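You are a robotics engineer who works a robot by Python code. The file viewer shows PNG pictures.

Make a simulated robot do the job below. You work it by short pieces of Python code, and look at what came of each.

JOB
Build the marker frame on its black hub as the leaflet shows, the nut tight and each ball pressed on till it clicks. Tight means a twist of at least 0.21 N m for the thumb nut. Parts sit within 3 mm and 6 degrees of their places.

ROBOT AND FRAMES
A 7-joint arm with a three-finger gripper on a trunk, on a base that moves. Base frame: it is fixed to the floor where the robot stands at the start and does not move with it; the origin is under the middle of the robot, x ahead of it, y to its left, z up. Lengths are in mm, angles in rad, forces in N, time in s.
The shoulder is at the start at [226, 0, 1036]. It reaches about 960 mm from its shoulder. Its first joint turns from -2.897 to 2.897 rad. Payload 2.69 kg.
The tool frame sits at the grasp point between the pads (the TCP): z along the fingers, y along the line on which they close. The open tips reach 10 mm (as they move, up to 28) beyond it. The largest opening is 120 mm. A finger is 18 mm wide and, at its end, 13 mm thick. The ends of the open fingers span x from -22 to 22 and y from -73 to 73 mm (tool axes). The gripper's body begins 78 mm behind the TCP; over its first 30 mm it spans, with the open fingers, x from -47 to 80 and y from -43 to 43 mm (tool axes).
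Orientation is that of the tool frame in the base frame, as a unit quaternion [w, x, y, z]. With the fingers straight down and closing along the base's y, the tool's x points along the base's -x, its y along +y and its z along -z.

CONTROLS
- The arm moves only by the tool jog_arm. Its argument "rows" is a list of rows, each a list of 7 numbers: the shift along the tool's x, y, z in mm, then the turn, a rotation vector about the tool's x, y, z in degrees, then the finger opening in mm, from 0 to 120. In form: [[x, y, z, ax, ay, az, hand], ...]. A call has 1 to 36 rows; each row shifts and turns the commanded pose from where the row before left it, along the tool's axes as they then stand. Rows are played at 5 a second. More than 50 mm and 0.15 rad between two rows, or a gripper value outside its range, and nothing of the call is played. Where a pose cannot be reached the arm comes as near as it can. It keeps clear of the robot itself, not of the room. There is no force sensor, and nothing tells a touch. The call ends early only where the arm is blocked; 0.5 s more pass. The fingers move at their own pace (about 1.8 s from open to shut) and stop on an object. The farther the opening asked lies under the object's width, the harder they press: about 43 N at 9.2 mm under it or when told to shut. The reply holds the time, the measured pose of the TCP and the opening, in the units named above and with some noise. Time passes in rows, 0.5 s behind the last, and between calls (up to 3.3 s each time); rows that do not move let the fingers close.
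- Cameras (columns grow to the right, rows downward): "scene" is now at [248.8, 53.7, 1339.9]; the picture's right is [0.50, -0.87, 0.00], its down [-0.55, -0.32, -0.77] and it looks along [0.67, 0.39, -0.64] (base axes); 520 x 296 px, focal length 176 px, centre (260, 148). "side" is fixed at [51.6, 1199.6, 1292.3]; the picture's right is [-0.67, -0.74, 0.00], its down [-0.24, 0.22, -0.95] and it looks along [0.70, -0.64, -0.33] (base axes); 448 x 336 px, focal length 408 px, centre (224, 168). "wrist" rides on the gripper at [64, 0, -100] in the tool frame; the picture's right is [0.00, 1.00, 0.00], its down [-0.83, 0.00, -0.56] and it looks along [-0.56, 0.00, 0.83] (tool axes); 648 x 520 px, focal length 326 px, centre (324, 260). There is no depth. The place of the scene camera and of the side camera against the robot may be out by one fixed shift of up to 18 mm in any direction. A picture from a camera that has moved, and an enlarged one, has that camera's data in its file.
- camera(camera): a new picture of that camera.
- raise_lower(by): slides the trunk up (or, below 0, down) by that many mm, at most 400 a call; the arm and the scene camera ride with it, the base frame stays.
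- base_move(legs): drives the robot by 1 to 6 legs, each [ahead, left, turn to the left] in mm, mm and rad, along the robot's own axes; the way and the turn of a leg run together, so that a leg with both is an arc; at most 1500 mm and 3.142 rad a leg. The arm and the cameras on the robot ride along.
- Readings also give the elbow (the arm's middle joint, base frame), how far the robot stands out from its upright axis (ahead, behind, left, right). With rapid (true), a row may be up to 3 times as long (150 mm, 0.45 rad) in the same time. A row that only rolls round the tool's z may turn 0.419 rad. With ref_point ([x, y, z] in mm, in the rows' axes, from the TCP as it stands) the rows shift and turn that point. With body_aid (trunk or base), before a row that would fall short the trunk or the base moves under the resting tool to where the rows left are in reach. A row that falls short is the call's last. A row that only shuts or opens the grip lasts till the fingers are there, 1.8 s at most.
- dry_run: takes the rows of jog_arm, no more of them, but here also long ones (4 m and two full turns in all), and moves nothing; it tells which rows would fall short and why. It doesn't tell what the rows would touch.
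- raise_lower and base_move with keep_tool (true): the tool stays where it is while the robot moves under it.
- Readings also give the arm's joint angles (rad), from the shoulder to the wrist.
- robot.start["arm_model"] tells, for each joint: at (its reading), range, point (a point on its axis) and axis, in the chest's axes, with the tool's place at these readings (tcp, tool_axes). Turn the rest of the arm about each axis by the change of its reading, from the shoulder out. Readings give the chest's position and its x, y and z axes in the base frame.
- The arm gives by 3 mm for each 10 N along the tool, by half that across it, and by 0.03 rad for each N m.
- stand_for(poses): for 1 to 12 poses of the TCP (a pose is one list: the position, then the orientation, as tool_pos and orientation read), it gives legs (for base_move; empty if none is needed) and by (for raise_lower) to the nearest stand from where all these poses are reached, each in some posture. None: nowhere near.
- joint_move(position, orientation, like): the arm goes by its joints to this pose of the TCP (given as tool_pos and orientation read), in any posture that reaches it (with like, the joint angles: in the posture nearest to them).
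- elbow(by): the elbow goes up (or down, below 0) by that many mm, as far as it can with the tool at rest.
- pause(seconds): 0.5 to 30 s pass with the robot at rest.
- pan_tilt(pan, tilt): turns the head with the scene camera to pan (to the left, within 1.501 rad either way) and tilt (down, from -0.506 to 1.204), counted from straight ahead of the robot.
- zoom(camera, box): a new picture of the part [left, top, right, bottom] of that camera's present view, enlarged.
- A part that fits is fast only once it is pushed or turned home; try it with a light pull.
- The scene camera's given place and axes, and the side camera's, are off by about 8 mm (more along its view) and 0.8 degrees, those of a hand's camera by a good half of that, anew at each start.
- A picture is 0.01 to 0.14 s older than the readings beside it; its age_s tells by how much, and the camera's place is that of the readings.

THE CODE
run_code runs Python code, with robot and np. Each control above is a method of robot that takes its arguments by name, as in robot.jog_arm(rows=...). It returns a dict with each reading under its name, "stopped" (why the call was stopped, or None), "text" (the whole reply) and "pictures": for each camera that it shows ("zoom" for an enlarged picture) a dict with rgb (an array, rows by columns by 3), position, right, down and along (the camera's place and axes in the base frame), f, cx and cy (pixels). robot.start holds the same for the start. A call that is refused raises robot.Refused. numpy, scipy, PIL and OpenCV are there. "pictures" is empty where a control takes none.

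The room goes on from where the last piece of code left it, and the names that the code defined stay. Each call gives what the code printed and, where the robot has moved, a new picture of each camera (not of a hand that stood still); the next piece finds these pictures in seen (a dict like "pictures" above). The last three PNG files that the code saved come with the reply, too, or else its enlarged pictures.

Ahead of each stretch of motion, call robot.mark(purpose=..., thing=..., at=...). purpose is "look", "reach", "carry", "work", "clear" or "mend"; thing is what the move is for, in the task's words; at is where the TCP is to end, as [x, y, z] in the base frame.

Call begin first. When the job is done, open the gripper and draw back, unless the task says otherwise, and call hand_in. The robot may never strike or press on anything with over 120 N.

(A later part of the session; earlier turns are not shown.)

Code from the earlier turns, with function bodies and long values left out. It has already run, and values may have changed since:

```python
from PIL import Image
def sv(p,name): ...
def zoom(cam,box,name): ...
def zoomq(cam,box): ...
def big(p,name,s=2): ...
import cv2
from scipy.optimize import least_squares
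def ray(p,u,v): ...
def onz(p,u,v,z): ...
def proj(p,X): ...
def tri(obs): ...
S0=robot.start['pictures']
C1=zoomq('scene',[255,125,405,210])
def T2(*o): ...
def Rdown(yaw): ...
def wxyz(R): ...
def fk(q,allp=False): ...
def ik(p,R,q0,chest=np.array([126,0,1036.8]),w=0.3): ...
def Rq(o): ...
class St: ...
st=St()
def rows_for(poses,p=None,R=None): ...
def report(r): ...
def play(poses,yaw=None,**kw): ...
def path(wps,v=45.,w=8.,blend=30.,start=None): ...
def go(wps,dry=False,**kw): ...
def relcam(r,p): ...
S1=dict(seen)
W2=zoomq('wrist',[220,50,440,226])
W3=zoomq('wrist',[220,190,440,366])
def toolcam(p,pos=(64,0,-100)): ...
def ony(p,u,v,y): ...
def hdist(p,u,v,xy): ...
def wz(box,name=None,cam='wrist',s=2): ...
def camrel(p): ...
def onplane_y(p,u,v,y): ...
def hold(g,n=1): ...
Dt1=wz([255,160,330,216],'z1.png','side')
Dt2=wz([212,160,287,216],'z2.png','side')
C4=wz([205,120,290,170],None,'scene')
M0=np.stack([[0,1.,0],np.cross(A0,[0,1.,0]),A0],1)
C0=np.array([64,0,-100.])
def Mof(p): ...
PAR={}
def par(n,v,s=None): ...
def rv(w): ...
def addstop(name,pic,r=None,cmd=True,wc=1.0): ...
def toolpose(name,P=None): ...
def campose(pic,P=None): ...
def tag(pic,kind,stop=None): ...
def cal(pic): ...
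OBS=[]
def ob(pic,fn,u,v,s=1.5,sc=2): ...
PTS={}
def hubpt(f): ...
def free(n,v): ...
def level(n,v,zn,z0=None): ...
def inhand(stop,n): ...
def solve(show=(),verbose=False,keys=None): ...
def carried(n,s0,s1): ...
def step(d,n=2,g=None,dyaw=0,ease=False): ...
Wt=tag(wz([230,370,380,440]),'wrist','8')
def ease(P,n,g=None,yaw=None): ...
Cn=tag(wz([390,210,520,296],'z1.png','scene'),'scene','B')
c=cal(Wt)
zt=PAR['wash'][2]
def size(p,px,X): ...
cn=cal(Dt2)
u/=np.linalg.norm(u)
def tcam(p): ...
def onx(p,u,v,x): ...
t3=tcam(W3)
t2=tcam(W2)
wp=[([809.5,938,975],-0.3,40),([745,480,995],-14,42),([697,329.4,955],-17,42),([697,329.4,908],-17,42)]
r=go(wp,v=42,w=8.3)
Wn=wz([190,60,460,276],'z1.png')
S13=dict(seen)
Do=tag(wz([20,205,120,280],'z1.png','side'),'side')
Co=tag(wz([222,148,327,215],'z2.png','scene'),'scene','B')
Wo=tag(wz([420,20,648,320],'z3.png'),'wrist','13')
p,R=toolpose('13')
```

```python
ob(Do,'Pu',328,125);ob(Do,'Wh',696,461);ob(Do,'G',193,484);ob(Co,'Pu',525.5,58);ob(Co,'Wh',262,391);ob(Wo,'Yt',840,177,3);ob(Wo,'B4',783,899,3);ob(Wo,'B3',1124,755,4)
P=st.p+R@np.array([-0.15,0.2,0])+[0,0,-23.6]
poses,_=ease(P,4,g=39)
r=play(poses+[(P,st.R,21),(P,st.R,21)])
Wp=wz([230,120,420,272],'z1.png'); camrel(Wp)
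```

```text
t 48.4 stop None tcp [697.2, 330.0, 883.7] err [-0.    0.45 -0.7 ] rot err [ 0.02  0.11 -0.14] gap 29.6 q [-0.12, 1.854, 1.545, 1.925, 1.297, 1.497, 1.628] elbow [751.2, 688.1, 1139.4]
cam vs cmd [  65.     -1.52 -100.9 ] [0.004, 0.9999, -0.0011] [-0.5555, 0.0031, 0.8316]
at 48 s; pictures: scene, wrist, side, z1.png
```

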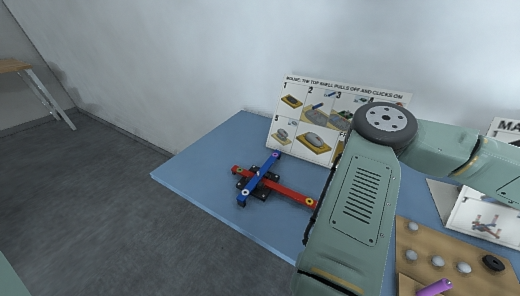

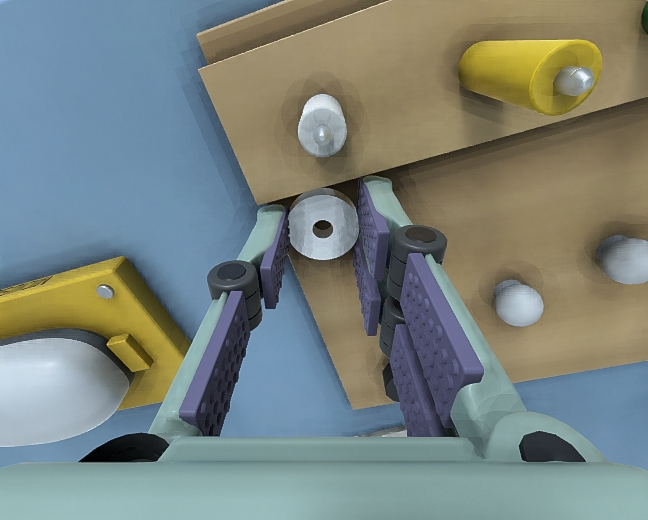

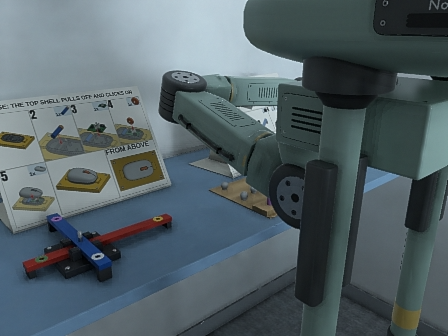

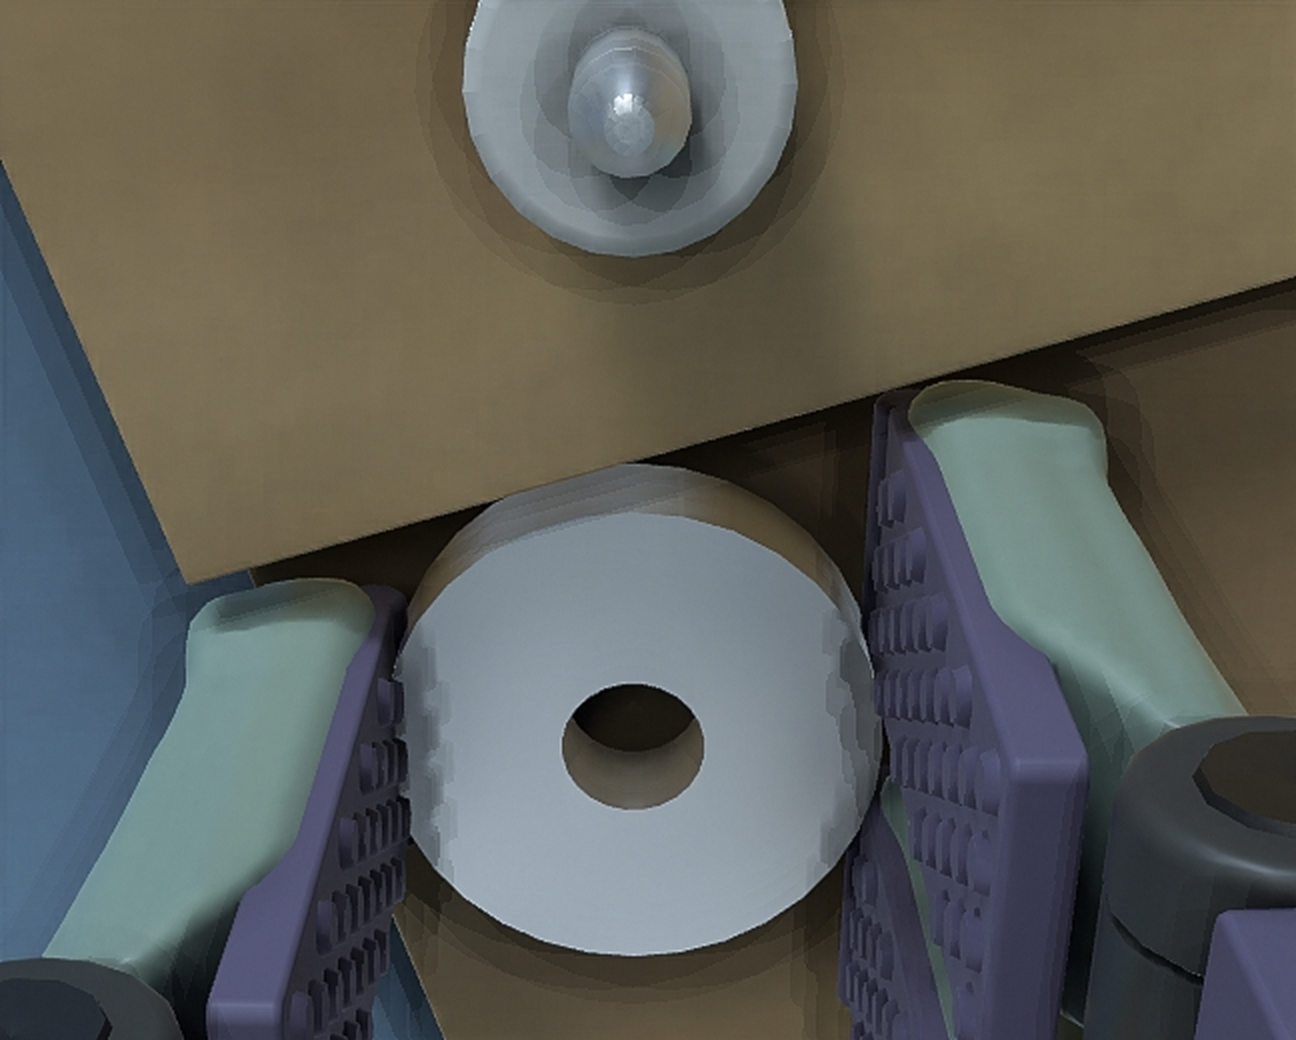

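```python
from scipy.ndimage import map_coordinates, gaussian_filter
def circ(c,r,n=(0,0,1),ang=None):
    n=np.array(n,float);n/=np.linalg.norm(n); a=np.cross([0,1,0],n);a/=np.linalg.norm(a);b=np.cross(n,a)
    t=np.radians(np.arange(0,360,4) if ang is None else np.asarray(ang,float))
    return np.asarray(c)+r*(np.cos(t)[:,None]*a+np.sin(t)[:,None]*b)
def edges(cam,uv,nrm,w,sig=0.8):
    im=gaussian_filter(np.asarray(cam['rgb'],float),(sig,sig,0)); s=np.arange(-w,w+.01,.25); out=[];mag=[]
    for q,n in zip(uv,nrm):
        pts=q[None]+s[:,None]*n[None]-0.5
        pr=np.stack([map_coordinates(im[...,k],[pts[:,1],pts[:,0]],order=1,mode='nearest') for k in range(3)],1)
        g=np.linalg.norm(pr[4:]-pr[:-4],axis=1); i=np.argmax(g); lo,hi=max(i-3,0),min(i+4,len(g)); ww=np.maximum(g[lo:hi]-0.7*g[i],0)+1e-9
        out.append(q+n*((s[2:-2][lo:hi]@ww)/ww.sum())); mag.append(g[i])
    return np.array(out),np.array(mag)
def fitcirc(cam,c,rings,freez=False,tilt=False,freer=False,w=(6,3,2),draw=None,minmag=3,n0=(0,0,1)):
    """rings: list of (radius,dz,angles)"""
    x=np.r_[c,n0[0],n0[1],1.0]; idx=[0,1]+([2] if freez else [])+([3,4] if tilt else [])+([5] if freer else [])
    def model(x,da=0):
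        n=np.array([x[3],x[4],1.]);n/=np.linalg.norm(n)
        return np.vstack([proj(cam,circ(x[:3]+dz*n,r*x[5],n,np.asarray(np.arange(0,360,4) if an is None else an)+da)) for r,dz,an in rings])
    for ww in w:
        uv=model(x); t=model(x,.5)-uv; t/=np.linalg.norm(t,axis=1)[:,None]; nr=np.stack([t[:,1],-t[:,0]],1)
        e,m=edges(cam,uv,nr,ww); H,Wd_=cam['rgb'].shape[:2]; ok=(m>minmag)&(e[:,0]>2)&(e[:,0]<Wd_-2)&(e[:,1]>2)&(e[:,1]<H-2)
        def f(y):
            z=x.copy();z[idx]=y; return ((model(z)-e)*nr).sum(1)[ok]
        s=least_squares(f,x[idx],loss='cauchy',f_scale=0.5); x[idx]=s.x
    print('fit c',x[:3],'tilt deg',np.degrees(x[3:5]),'scale %.3f'%x[5],'mad %.2f'%np.median(np.abs(s.fun)),'n',ok.sum())
    if draw:
        im=cv2.resize(np.ascontiguousarray(cam['rgb']).astype(np.uint8),None,fx=2,fy=2,interpolation=cv2.INTER_CUBIC)
        for q in model(x): cv2.circle(im,(int(q[0]*2),int(q[1]*2)),1,(255,255,0),-1)
        Image.fromarray(im).save(draw)
    return x
addstop('14',Wp,r); tag(Wp,'wrist','14'); ob(Wp,'blk1',187,584,3); tag(seen['wrist'],'wrist','14'); ob(seen['wrist'],'blk2',198,69,.5,1); ob(Wp,'Wt',630,85,4)
solve(['wrist','hub','Wh','Pu'])
p,R=toolpose('14'); print(p,p-st.p,R.T@(PAR['wash']-p))
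ang=np.r_[-60:61:4,120:241:4]
xw=fitcirc(tcam(Wp),[0,0,23.5],[(16,0,ang),(4.5,0,None)],freez=True,w=(14,5,2),draw='z1.png')
xw2=fitcirc(tcam(Wp),xw[:3],[(16,0,ang),(4.5,0,None)],freez=True,tilt=True,w=(3,2))
```

```text
rms 0.3749088961820785 n 177
wrist [ 3.75  0.3  -2.79  0.18  0.06 -0.02] +- [0.29 0.29 3.07 0.07 0.07 0.06]
hub [751.   938.07 864.29  -0.33] +- [0.32 0.32 3.09 0.07]
Wh [676.31 938.94] +- [0.5  0.42]
Pu [875.91 937.74] +- [0.57 0.39]
[696.78 329.01 884.28] [-0.42 -0.54 -0.12] [ 0.08  0.35 23.58]
fit c [-0.13 -0.08 23.61] tilt deg [0. 0.] scale 1.000 mad 0.32 n 152
fit c [ 0.04 -0.07 23.28] tilt deg [ 0.41 -0.06] scale 1.000 mad 0.32 n 152
at 48 s; pictures: z1.png
```

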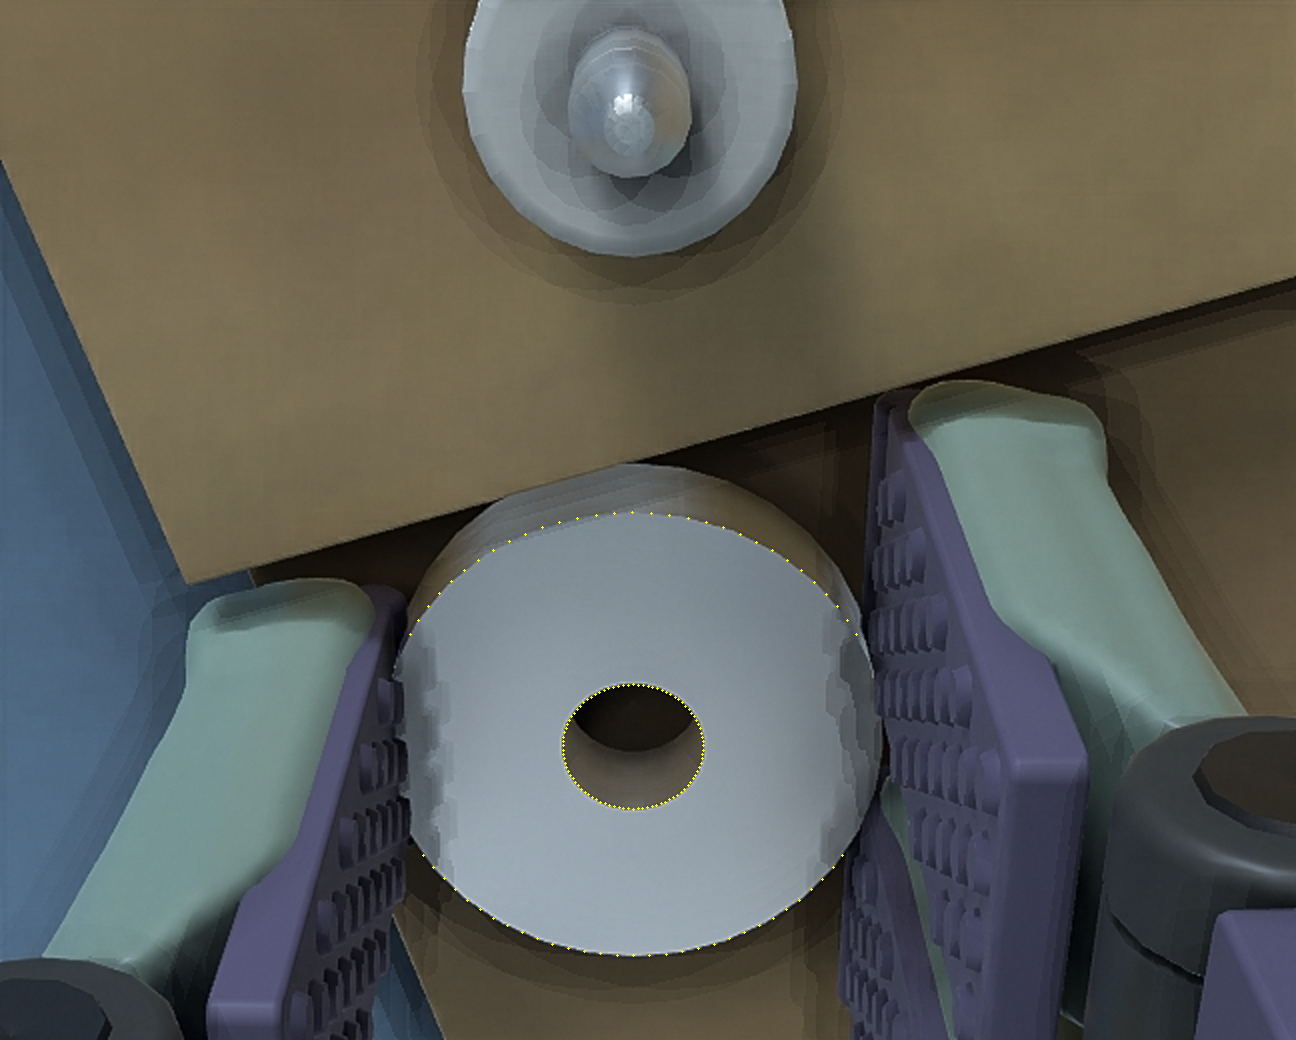

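```python
def path(wps,v=42.,w=8.2,blend=30.,start=None):
    s0=start or (st.p,st.yaw,st.g)
    K=np.array([[*s0[0],s0[1],s0[2]]]+[[*a[0],a[1],a[2]] for a in wps],float); V=np.array([a[3] if len(a)>3 else v for a in wps],float)
    seg=np.maximum(np.linalg.norm(np.diff(K[:,:3],axis=0),axis=1)/V,np.abs(np.diff(K[:,3]))/w); seg=np.maximum(seg,1e-3)
    T=np.r_[0,np.cumsum(seg)]; dt=0.02; h=int(round(1.0/dt))
    t=np.arange(-h*dt*2,T[-1]+h*dt*2,dt)
    X=np.stack([np.interp(t,T,K[:,i]) for i in range(5)],1); ker=np.ones(2*h+1);ker/=ker.sum()
    Xs=np.stack([np.convolve(np.pad(X[:,i],h,mode='edge'),ker,'valid') for i in range(5)],1)
    t0,t1=-h*dt*0.6,T[-1]+h*dt*0.8; n=max(1,int(np.ceil(t1-t0))); ts=np.linspace(t0,t1,n+1)[1:]
    Y=np.stack([np.interp(ts,t,Xs[:,i]) for i in range(5)],1); Y[-1]=K[-1]
    return [(y[:3],Rdown(y[3]),float(np.clip(np.round(y[4],3),0,120))) for y in Y],K[-1,3]
robot.mark(purpose='carry',thing='washer',at=[751,938,942])
wp=[([697.2,329.5,915],-17,21,20),([705,345,985],-15,21),([745,560,1000],-3,21),([750.8,937.8,985],15,21),([750.8,937.8,958],15,21,25),([750.8,937.8,942],15,21,7)]
r=go(wp)
Wq=wz([230,120,420,272],'z1.png'); Wr=wz([130,0,560,344],'z2.png'); Dq=wz([35,190,135,265],'z3.png','side'); camrel(Wq)
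xw=fitcirc(tcam(Wq),xw[:3],[(16,0,ang),(4.5,0,None)],freez=True,w=(8,4,2)); xw2=fitcirc(tcam(Wq),xw[:3],[(16,0,ang),(4.5,0,None)],freez=True,tilt=True,w=(3,2))
```

```text
t 53.3 stop None tcp [751.6, 936.8, 942.8] err [ 0.8 -1.   0.8] rot err [-0.21 -0.14 -0.18] gap 29.6 q [-1.667, 1.784, 1.326, 1.981, 1.274, 1.7, 2.51] elbow [407.9, 1034.4, 1120.7]
cam vs cmd [  66.53    1.68 -100.7 ] [0.0039, 1.0, 0.0029] [-0.5572, -0.0002, 0.8304]
fit c [-0.13 -0.08 23.57] tilt deg [0. 0.] scale 1.000 mad 0.33 n 152
fit c [-0.02 -0.08 23.36] tilt deg [0.25 0.03] scale 1.000 mad 0.31 n 152
at 53 s; pictures: scene, wrist, side, z1.png, z2.png, z3.png
```

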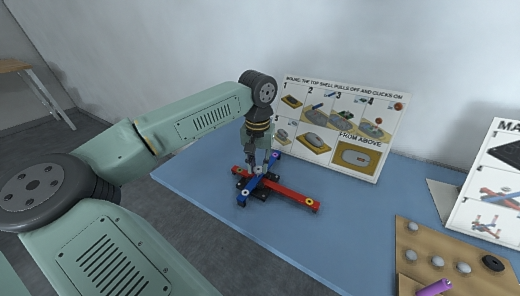

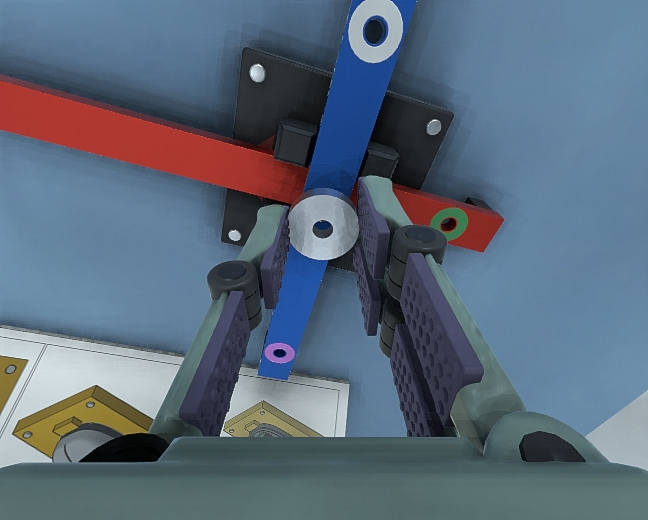

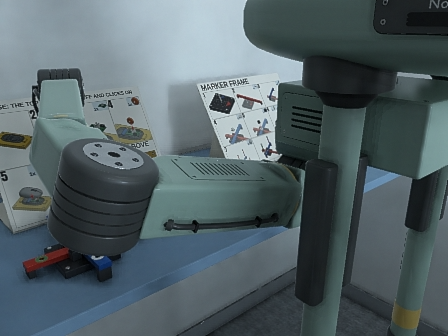

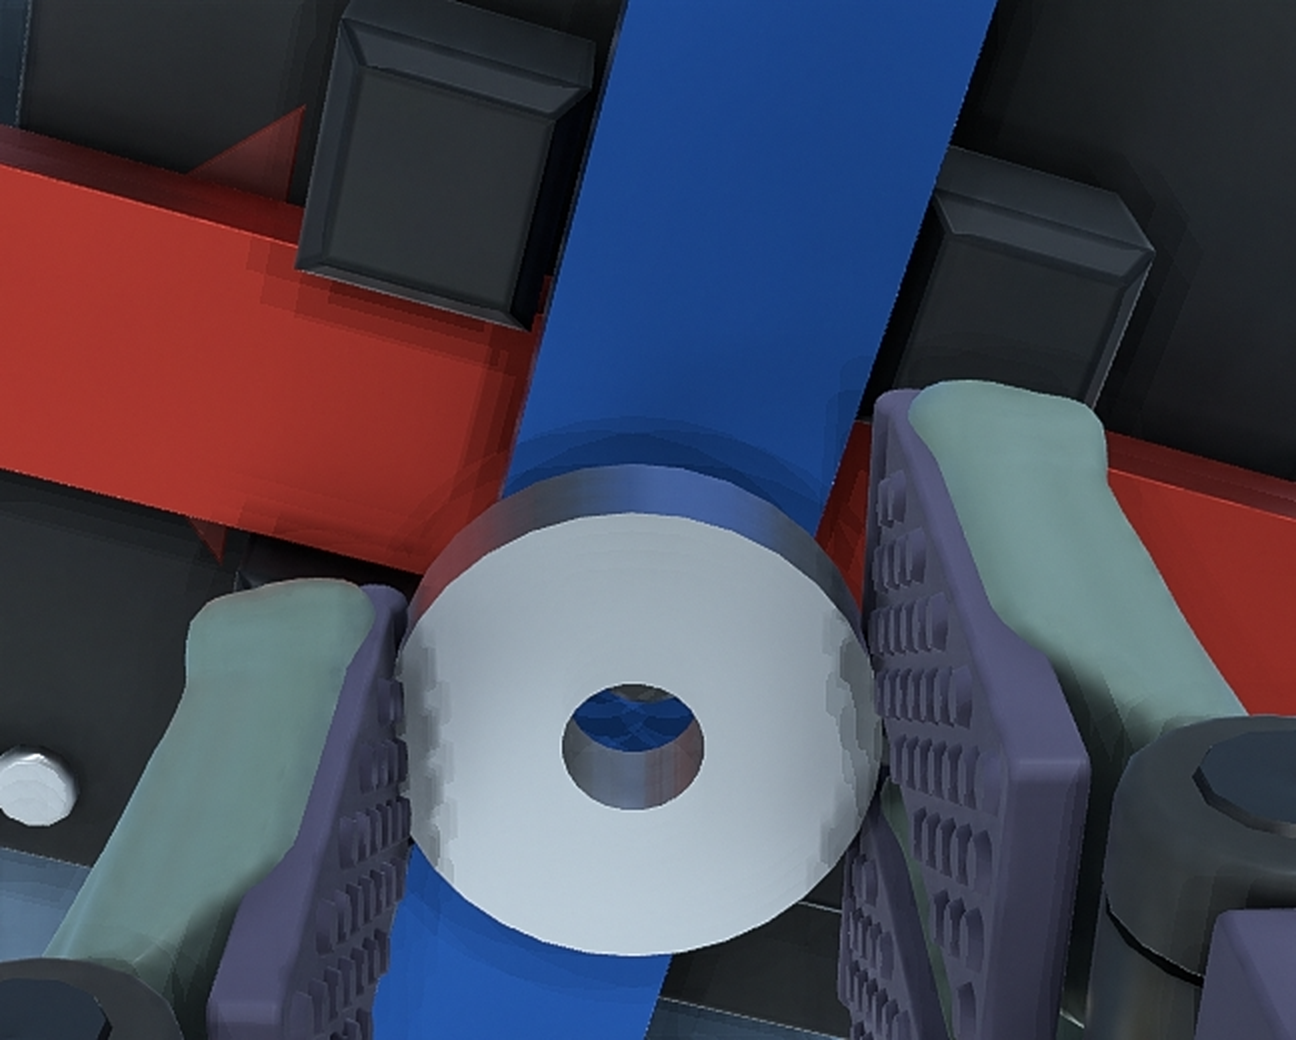

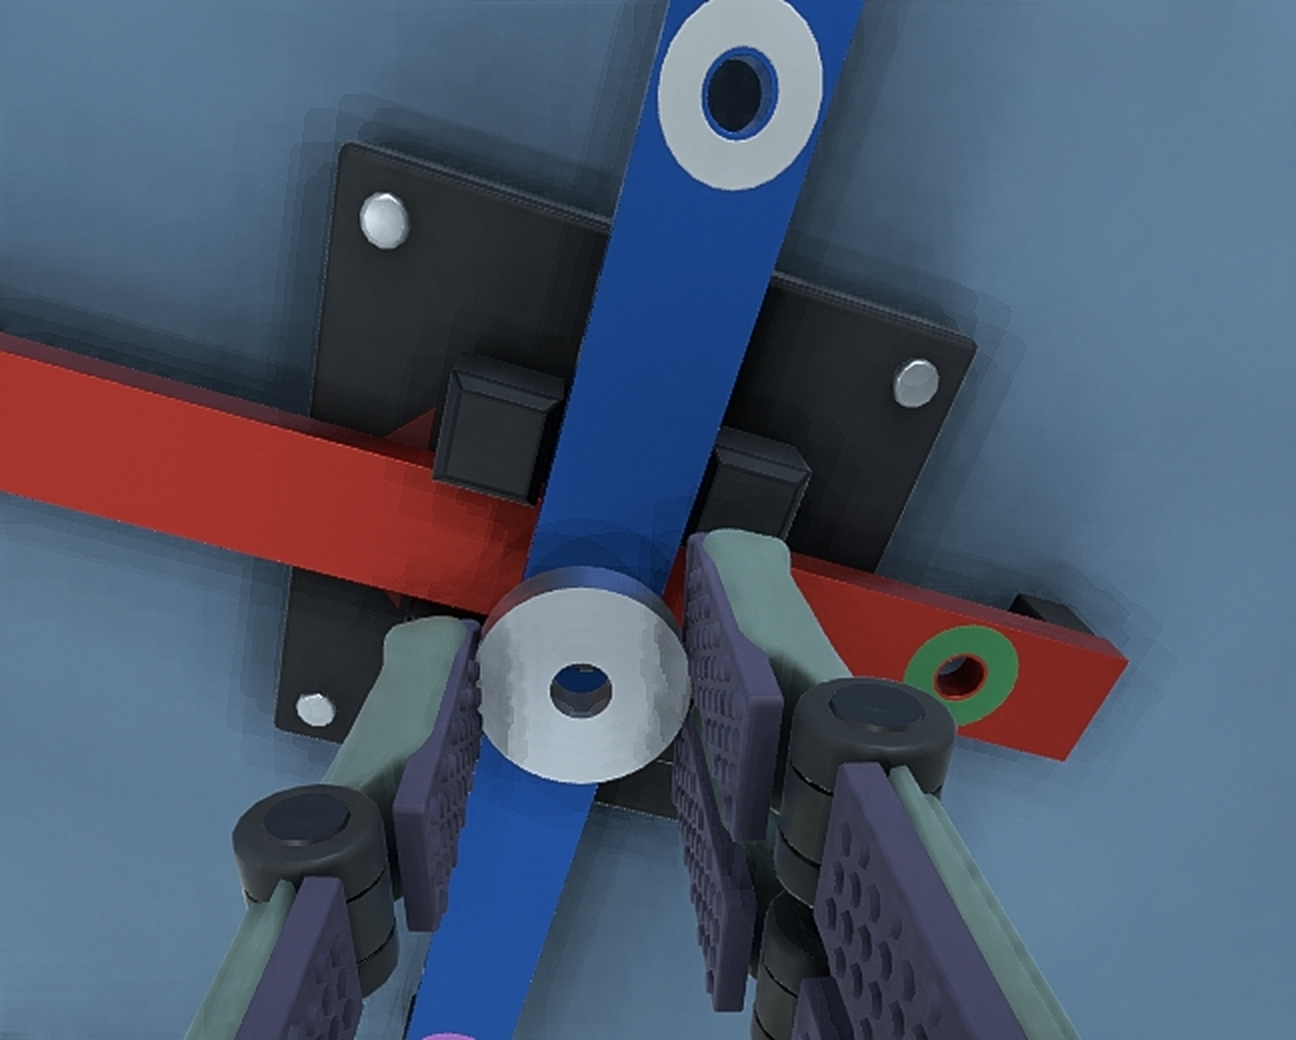

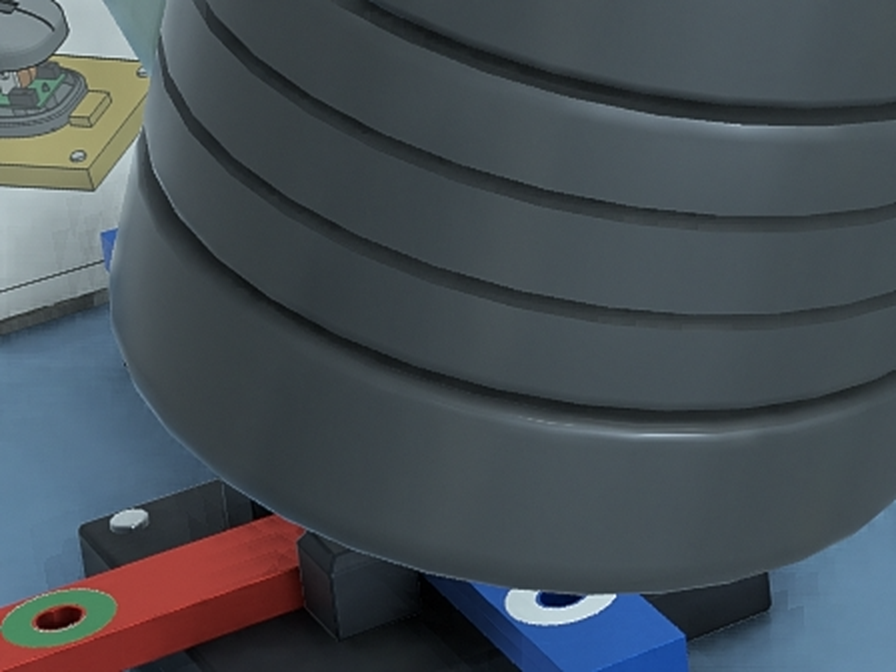

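```python
addstop('15',Wq,r); tag(Wq,'wrist','15');tag(Wr,'wrist','15'); tag(seen['wrist'],'wrist','15')
for n,uv in {'s--':(384,221),'s-+':(916,383),'s+-':(315,709),'Wh':(740,94),'G':(960,676)}.items(): ob(Wr,n,*uv,s=1.2)
ob(Wq,'r-',305,105,2); ob(Wq,'r+',221,562,3); ob(seen['wrist'],'Pu',279.5,353,.5,1)
solve(['wrist','hub','Wh','Pu','G'])
p,R=toolpose('15'); s=R.T@(PTS['stud'](PAR)-p); print(p,p-st.p,'stud in tool',s)
def overlay(cam,curves,name):
    im=cv2.resize(np.ascontiguousarray(cam['rgb']).astype(np.uint8),None,fx=2,fy=2,interpolation=cv2.INTER_CUBIC)
    for c,col in curves:
        for q in proj(cam,c): cv2.circle(im,(int(q[0]*2),int(q[1]*2)),1,col,-1)
    Image.fromarray(im).save(name)
Ws=tag(wz([269,185,377,272]),'wrist','15')
overlay(tcam(Ws),[(circ(s,3),(255,255,0)),(circ(s+[0,0,1],4),(255,0,0)),(circ(xw[:3]+[0,0,8],4.5),(0,255,0))],'z1.png')
```

```text
rms 0.38418198754081045 n 185
wrist [ 3.8   0.24 -2.76  0.16  0.05 -0.03] +- [0.29 0.28 3.06 0.07 0.06 0.06]
hub [750.91 938.13 864.4   -0.32] +- [0.3  0.3  3.09 0.07]
Wh [675.67 939.06] +- [0.33 0.34]
Pu [875.67 937.79] +- [0.52 0.36]
G [ 751.22 1013.44] +- [0.34 0.37]
[750.3  937.41 942.5 ] [-0.5  -0.39  0.5 ] stud in tool [-0.72  0.63 37.95]
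at 53 s; pictures: z1.png
```

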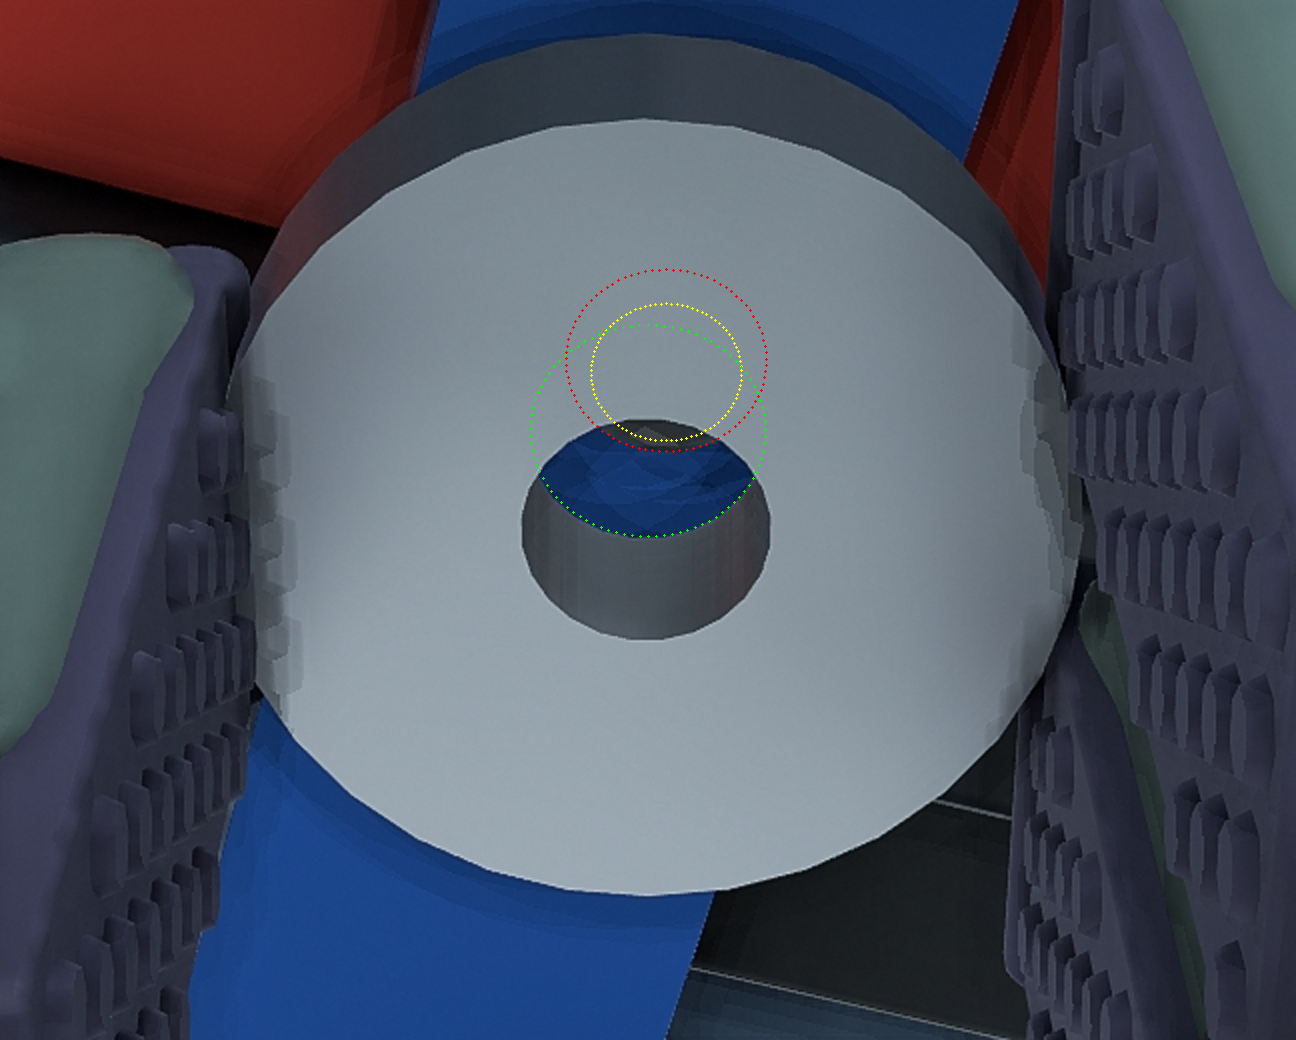

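```python
d=R@(np.r_[s[:2]-xw[:2],0]); p0=st.p+[d[0],d[1],0]; print(d)
r=play([(p0+[0,0,-dz],st.R,21) for dz in (1,3.5,6.5,10,15,20,24,26,26.3)])
Wq2=wz([230,120,420,272],'z1.png'); camrel(Wq2)
xw=fitcirc(tcam(Wq2),xw[:3],[(16,0,ang)],freez=True,w=(8,4,2))
```

```text
[ 0.39  0.84 -0.  ]
t 55.2 stop None tcp [752.7, 937.5, 916.2] err [ 1.51 -1.14  0.5 ] rot err [-0.21 -0.14 -0.18] gap 29.6 q [-1.667, 1.751, 1.374, 2.002, 1.321, 1.667, 2.506] elbow [404.6, 1039.9, 1109.1]
cam vs cmd [  64.62    1.02 -101.3 ] [0.0011, 1.0001, 0.0041] [-0.5562, -0.0029, 0.831]
fit c [-0.18 -0.14 23.69] tilt deg [0. 0.] scale 1.000 mad 0.14 n 62
at 55 s; pictures: scene, wrist, side, z1.png
```

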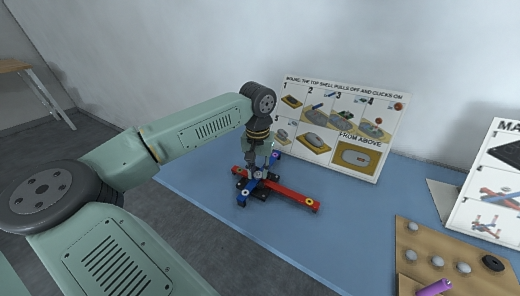

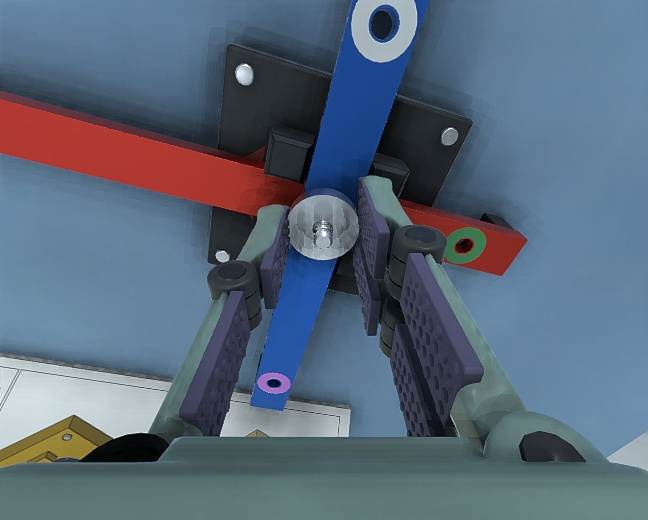

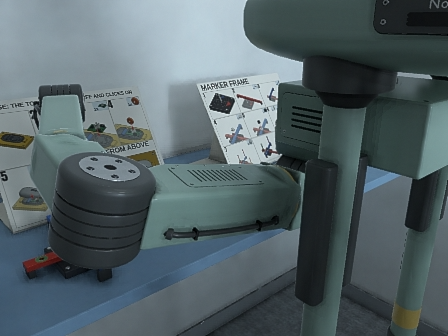

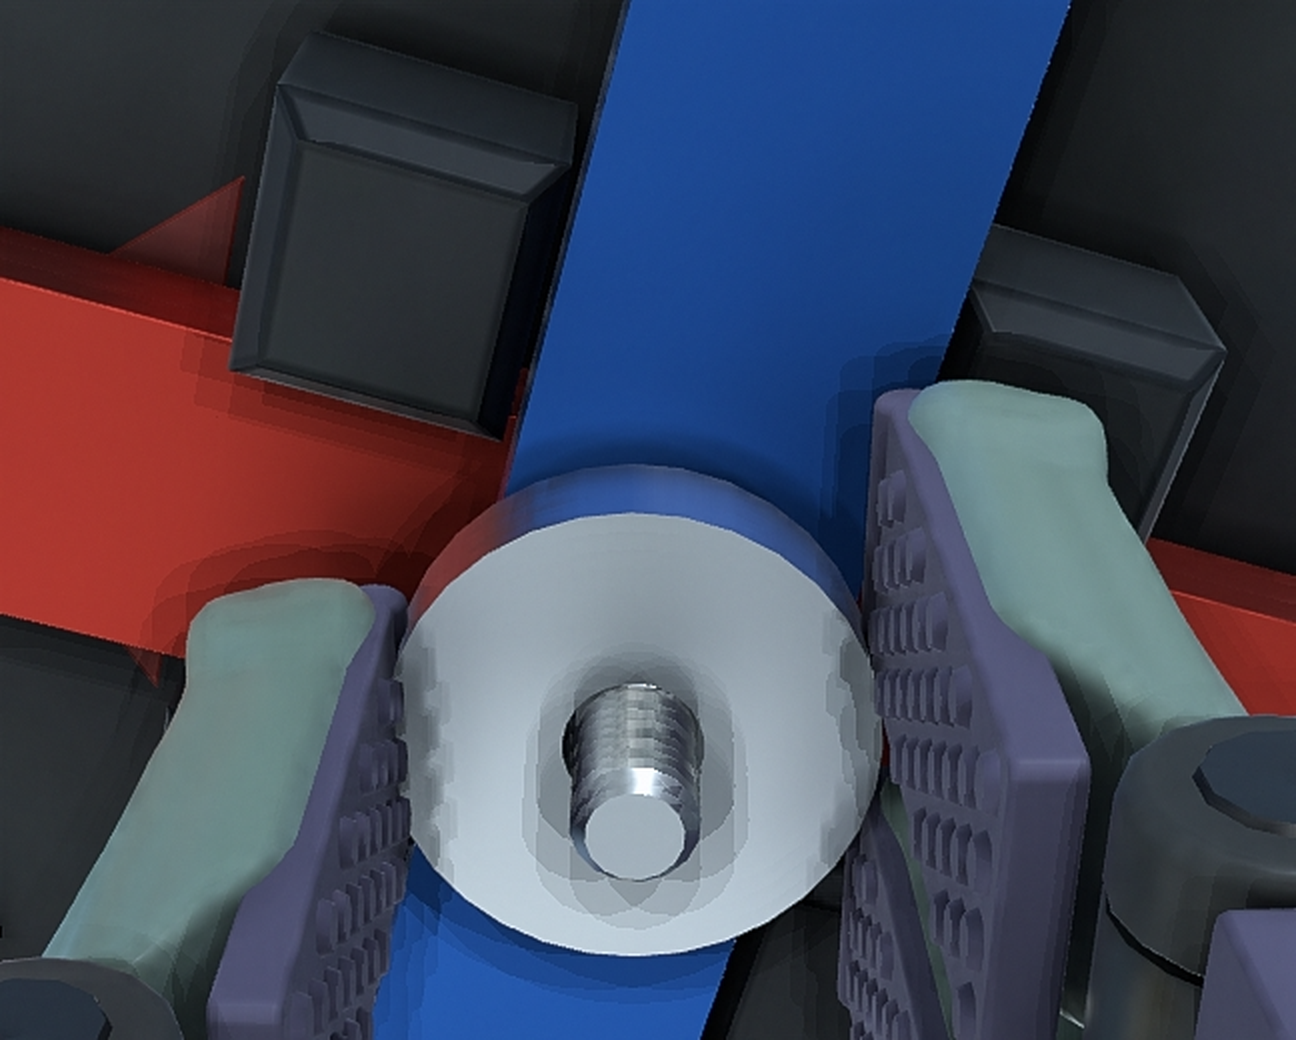

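```python
Cp=tag(wz([470,245,520,281],'z1.png','scene'),'scene','B')
c=cal(seen['scene'] if False else Cp)
print('leaflet', tri([(cal(Cn),524/2,119/2),(cal(Dt2),246/2,220/2)]), tri([(cal(tag(S1['scene'],'scene','A')),275,64),(cal(tag(S0['side'],'side')),197,83)]))
overlay(c,[(circ(PAR['nut'],16,ang=np.arange(0,360,30)),(255,255,0)),(circ(PAR['nut'],4),(255,0,0))],'z1.png')
```

```text
leaflet (array([875.17, 419.03, 848.52]), [1.17, 1.17]) (array([1017.99,  436.42, 1115.36]), [1.39, 1.39])
at 55 s; pictures: z1.png
```

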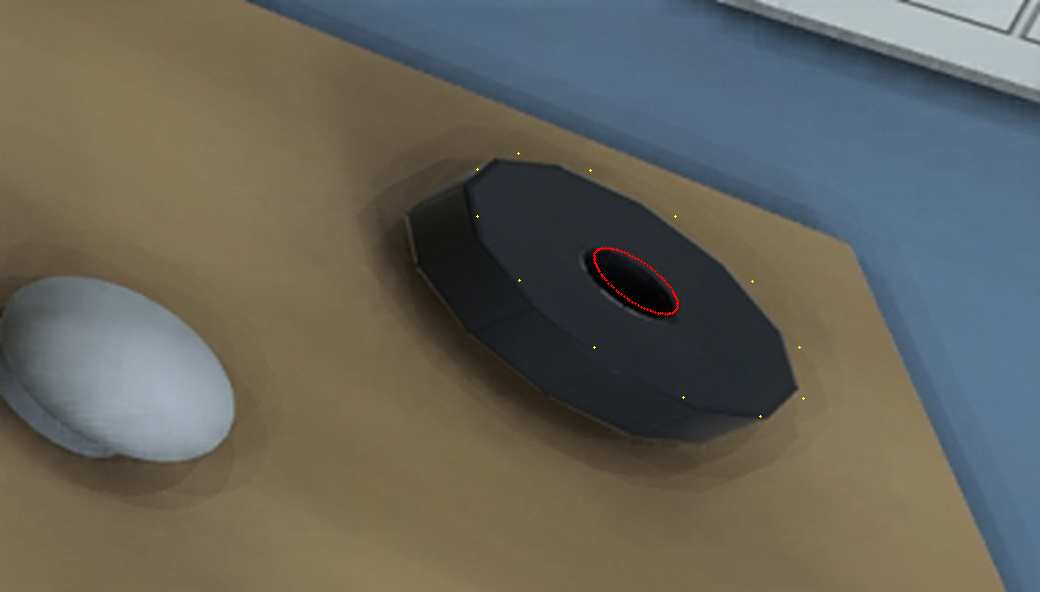

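```python
pts=np.array([onz(c,u/2,v/2,869.1) for u,v in [(495,158),(557,165),(643,204),(722,264),(779,331),(798,388),(768,417),(698,411),(465,184),(477,238)]])
A=np.c_[2*pts[:,:2],np.ones(len(pts))]; so=np.linalg.lstsq(A,(pts[:,:2]**2).sum(1),rcond=None)[0]; cc=so[:2]; print(cc,np.sqrt(so[2]+cc@cc))
an=np.degrees(np.arctan2(*(pts[:,:2]-cc).T[::-1]))%30; print(an)
a0=np.degrees(np.angle(np.exp(1j*np.radians(an*12)).mean()))/12; yawn=120+(a0+15)%30; print('corner',a0,'yaw',yawn)
robot.mark(purpose='clear',thing='washer',at=[751,938.5,960])
r=play(hold(42))
robot.mark(purpose='reach',thing='thumb nut',at=[809.1,349.9,885])
wp=[([751.2,938.6,965],15,42),([780,600,985],75,44),([809.1,349.9,950],yawn,44),([809.1,349.9,925],yawn,44,25),([809.1,349.9,906],yawn,44,8)]
r=go(wp)
Wu=wz([230,120,420,272],'z1.png'); camrel(Wu)
```

```text
[807.8  351.19] 15.95440474849016
[8.25 9.5  8.37 9.05 9.48 9.94 9.69 8.3  8.31 9.18]
corner 9.008108835545418 yaw 144.0081088355454
t 56.0 stop None tcp [752.7, 937.6, 916.3] err [ 1.51 -1.04  0.6 ] rot err [-0.21 -0.14 -0.18] gap 42.0 q [-1.667, 1.751, 1.374, 2.002, 1.321, 1.667, 2.506] elbow [404.6, 1039.9, 1109.1]
t 61.1 stop None tcp [807.4, 349.8, 907.2] err [-1.7 -0.1  1.2] rot err [ 0.07 -0.14  0.1 ] gap 43.8 q [-0.175, 1.864, 1.571, 1.669, 1.281, 1.543, -0.873] elbow [747.7, 707.9, 1143.5]
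cam vs cmd [  62.49    0.96 -101.4 ] [0.0074, 1.0, 0.0022] [-0.5554, 0.0022, 0.8315]
at 61 s; pictures: scene, wrist, side, z1.png
```

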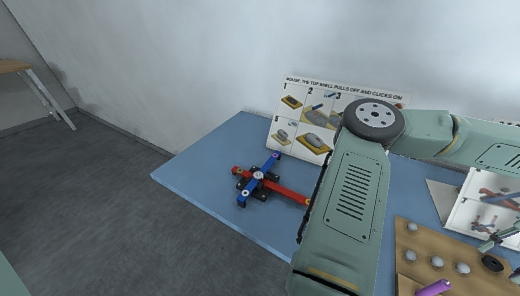

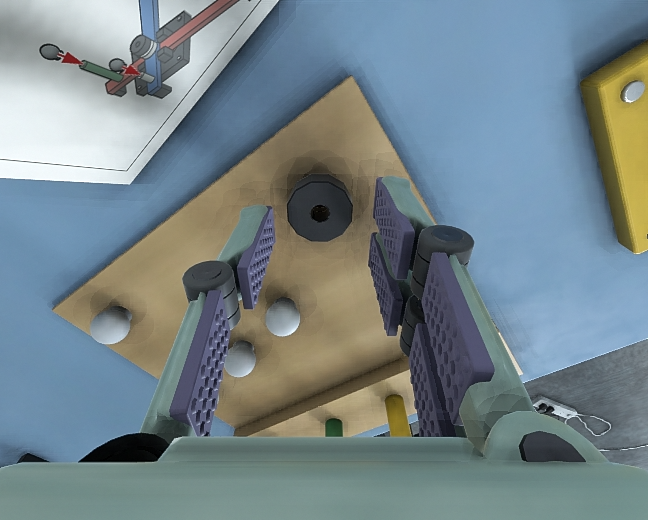

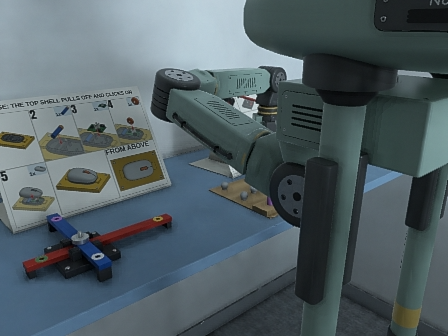

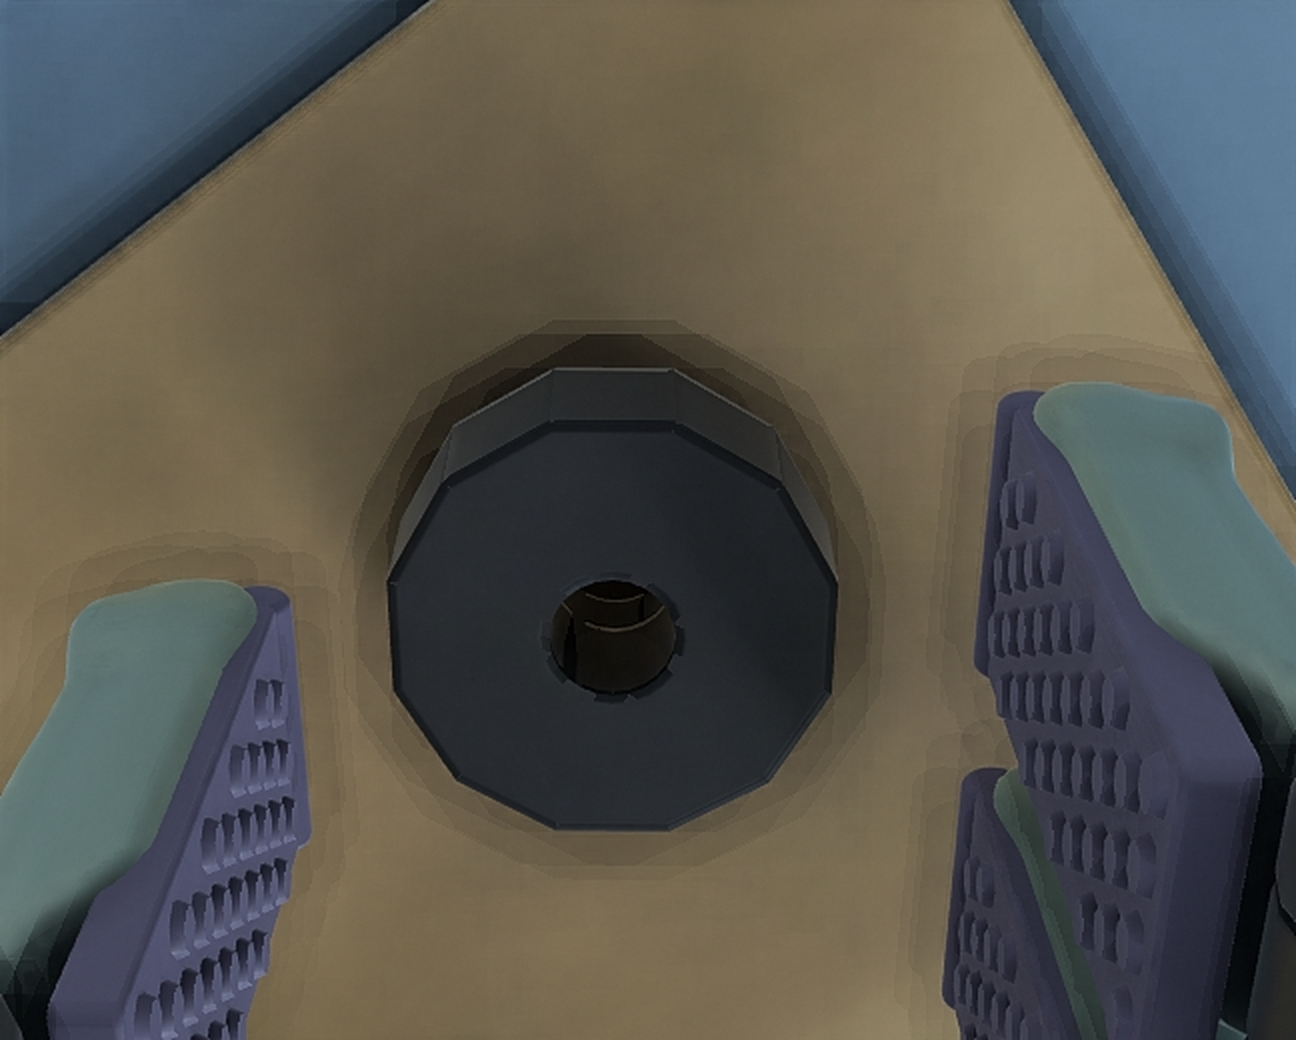

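```python
def fitnut(pic,uv,z0,R0=16.,tilt=False):
    cam=tcam(pic); uv=np.array(uv,float)/2
    pts=np.array([onz(cam,u,v,z0) for u,v in uv]); A=np.c_[2*pts[:,:2],np.ones(len(pts))]; so=np.linalg.lstsq(A,(pts[:,:2]**2).sum(1),rcond=None)[0]; cc=so[:2]
    an=np.degrees(np.arctan2(*(pts[:,:2]-cc).T[::-1])); a0=np.degrees(np.angle(np.exp(1j*np.radians(an*12)).mean()))/12; k=np.round((an-a0)/30)
    def f(x): return (proj(cam,circ(x[:3],R0,(x[4],x[5],1) if tilt else (0,0,1),x[3]+30*k))-uv).ravel()
    s=least_squares(f,np.r_[cc,z0,a0,0,0] if tilt else np.r_[cc,z0,a0]); print('nut',s.x[:4],np.degrees(s.x[4:]),'rms',np.sqrt((s.fun**2).mean()),'R at z0',np.sqrt(so[2]+cc@cc)); return s.x
uv=[(552,421),(676,422),(837,582),(831,692),(769,782),(669,829),(556,829),(457,780),(394,690),(388,581),(444,483),(782,484)]
xn=fitnut(Wu,uv,38.3); fitnut(Wu,uv,38.3,tilt=True)
addstop('16',Wu,r); tag(Wu,'wrist','16'); S16=dict(seen); tag(S16['wrist'],'wrist','16')
ob(Wu,'nut',613,637,2); ob(S16['wrist'],'tr2',352,76,.5,1); ob(S16['wrist'],'tr1',53,310,.7,1); ob(S16['wrist'],'scr1',0,0,1,1); OBS.pop()
Wv=tag(wz([70,260,320,400],'z1.png'),'wrist','16'); Dv=tag(wz([45,205,120,261],'z2.png','side'),'side')
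solve(['wrist','nut'])
p,R=toolpose('16'); print(p,p-st.p,R.T@(PAR['nut']-p))
print('body bottom',onx(tcam(Wu),613/2,368/2,xn[0]+15.45))
```

```text
nut [  0.52  -1.59  38.67 -14.65] [] rms 0.44643127826909007 R at z0 15.962473506961647
nut [  0.36  -1.59  39.   -14.54] [-0.64 -0.58] rms 0.34905913520551135 R at z0 15.962473506961647
rms 0.3822412832492051 n 188
wrist [ 3.8   0.35 -2.76  0.16  0.05 -0.04] +- [0.28 0.27 3.06 0.07 0.06 0.06]
nut [809.18 350.03 868.94] +- [0.37 0.33 3.09]
[807.6  349.3  906.94] [-1.5  -0.6   0.94] [ 0.85 -1.46 38.  ]
body bottom [15.97 -1.51 49.51]
at 61 s; pictures: z1.png, z2.png
```

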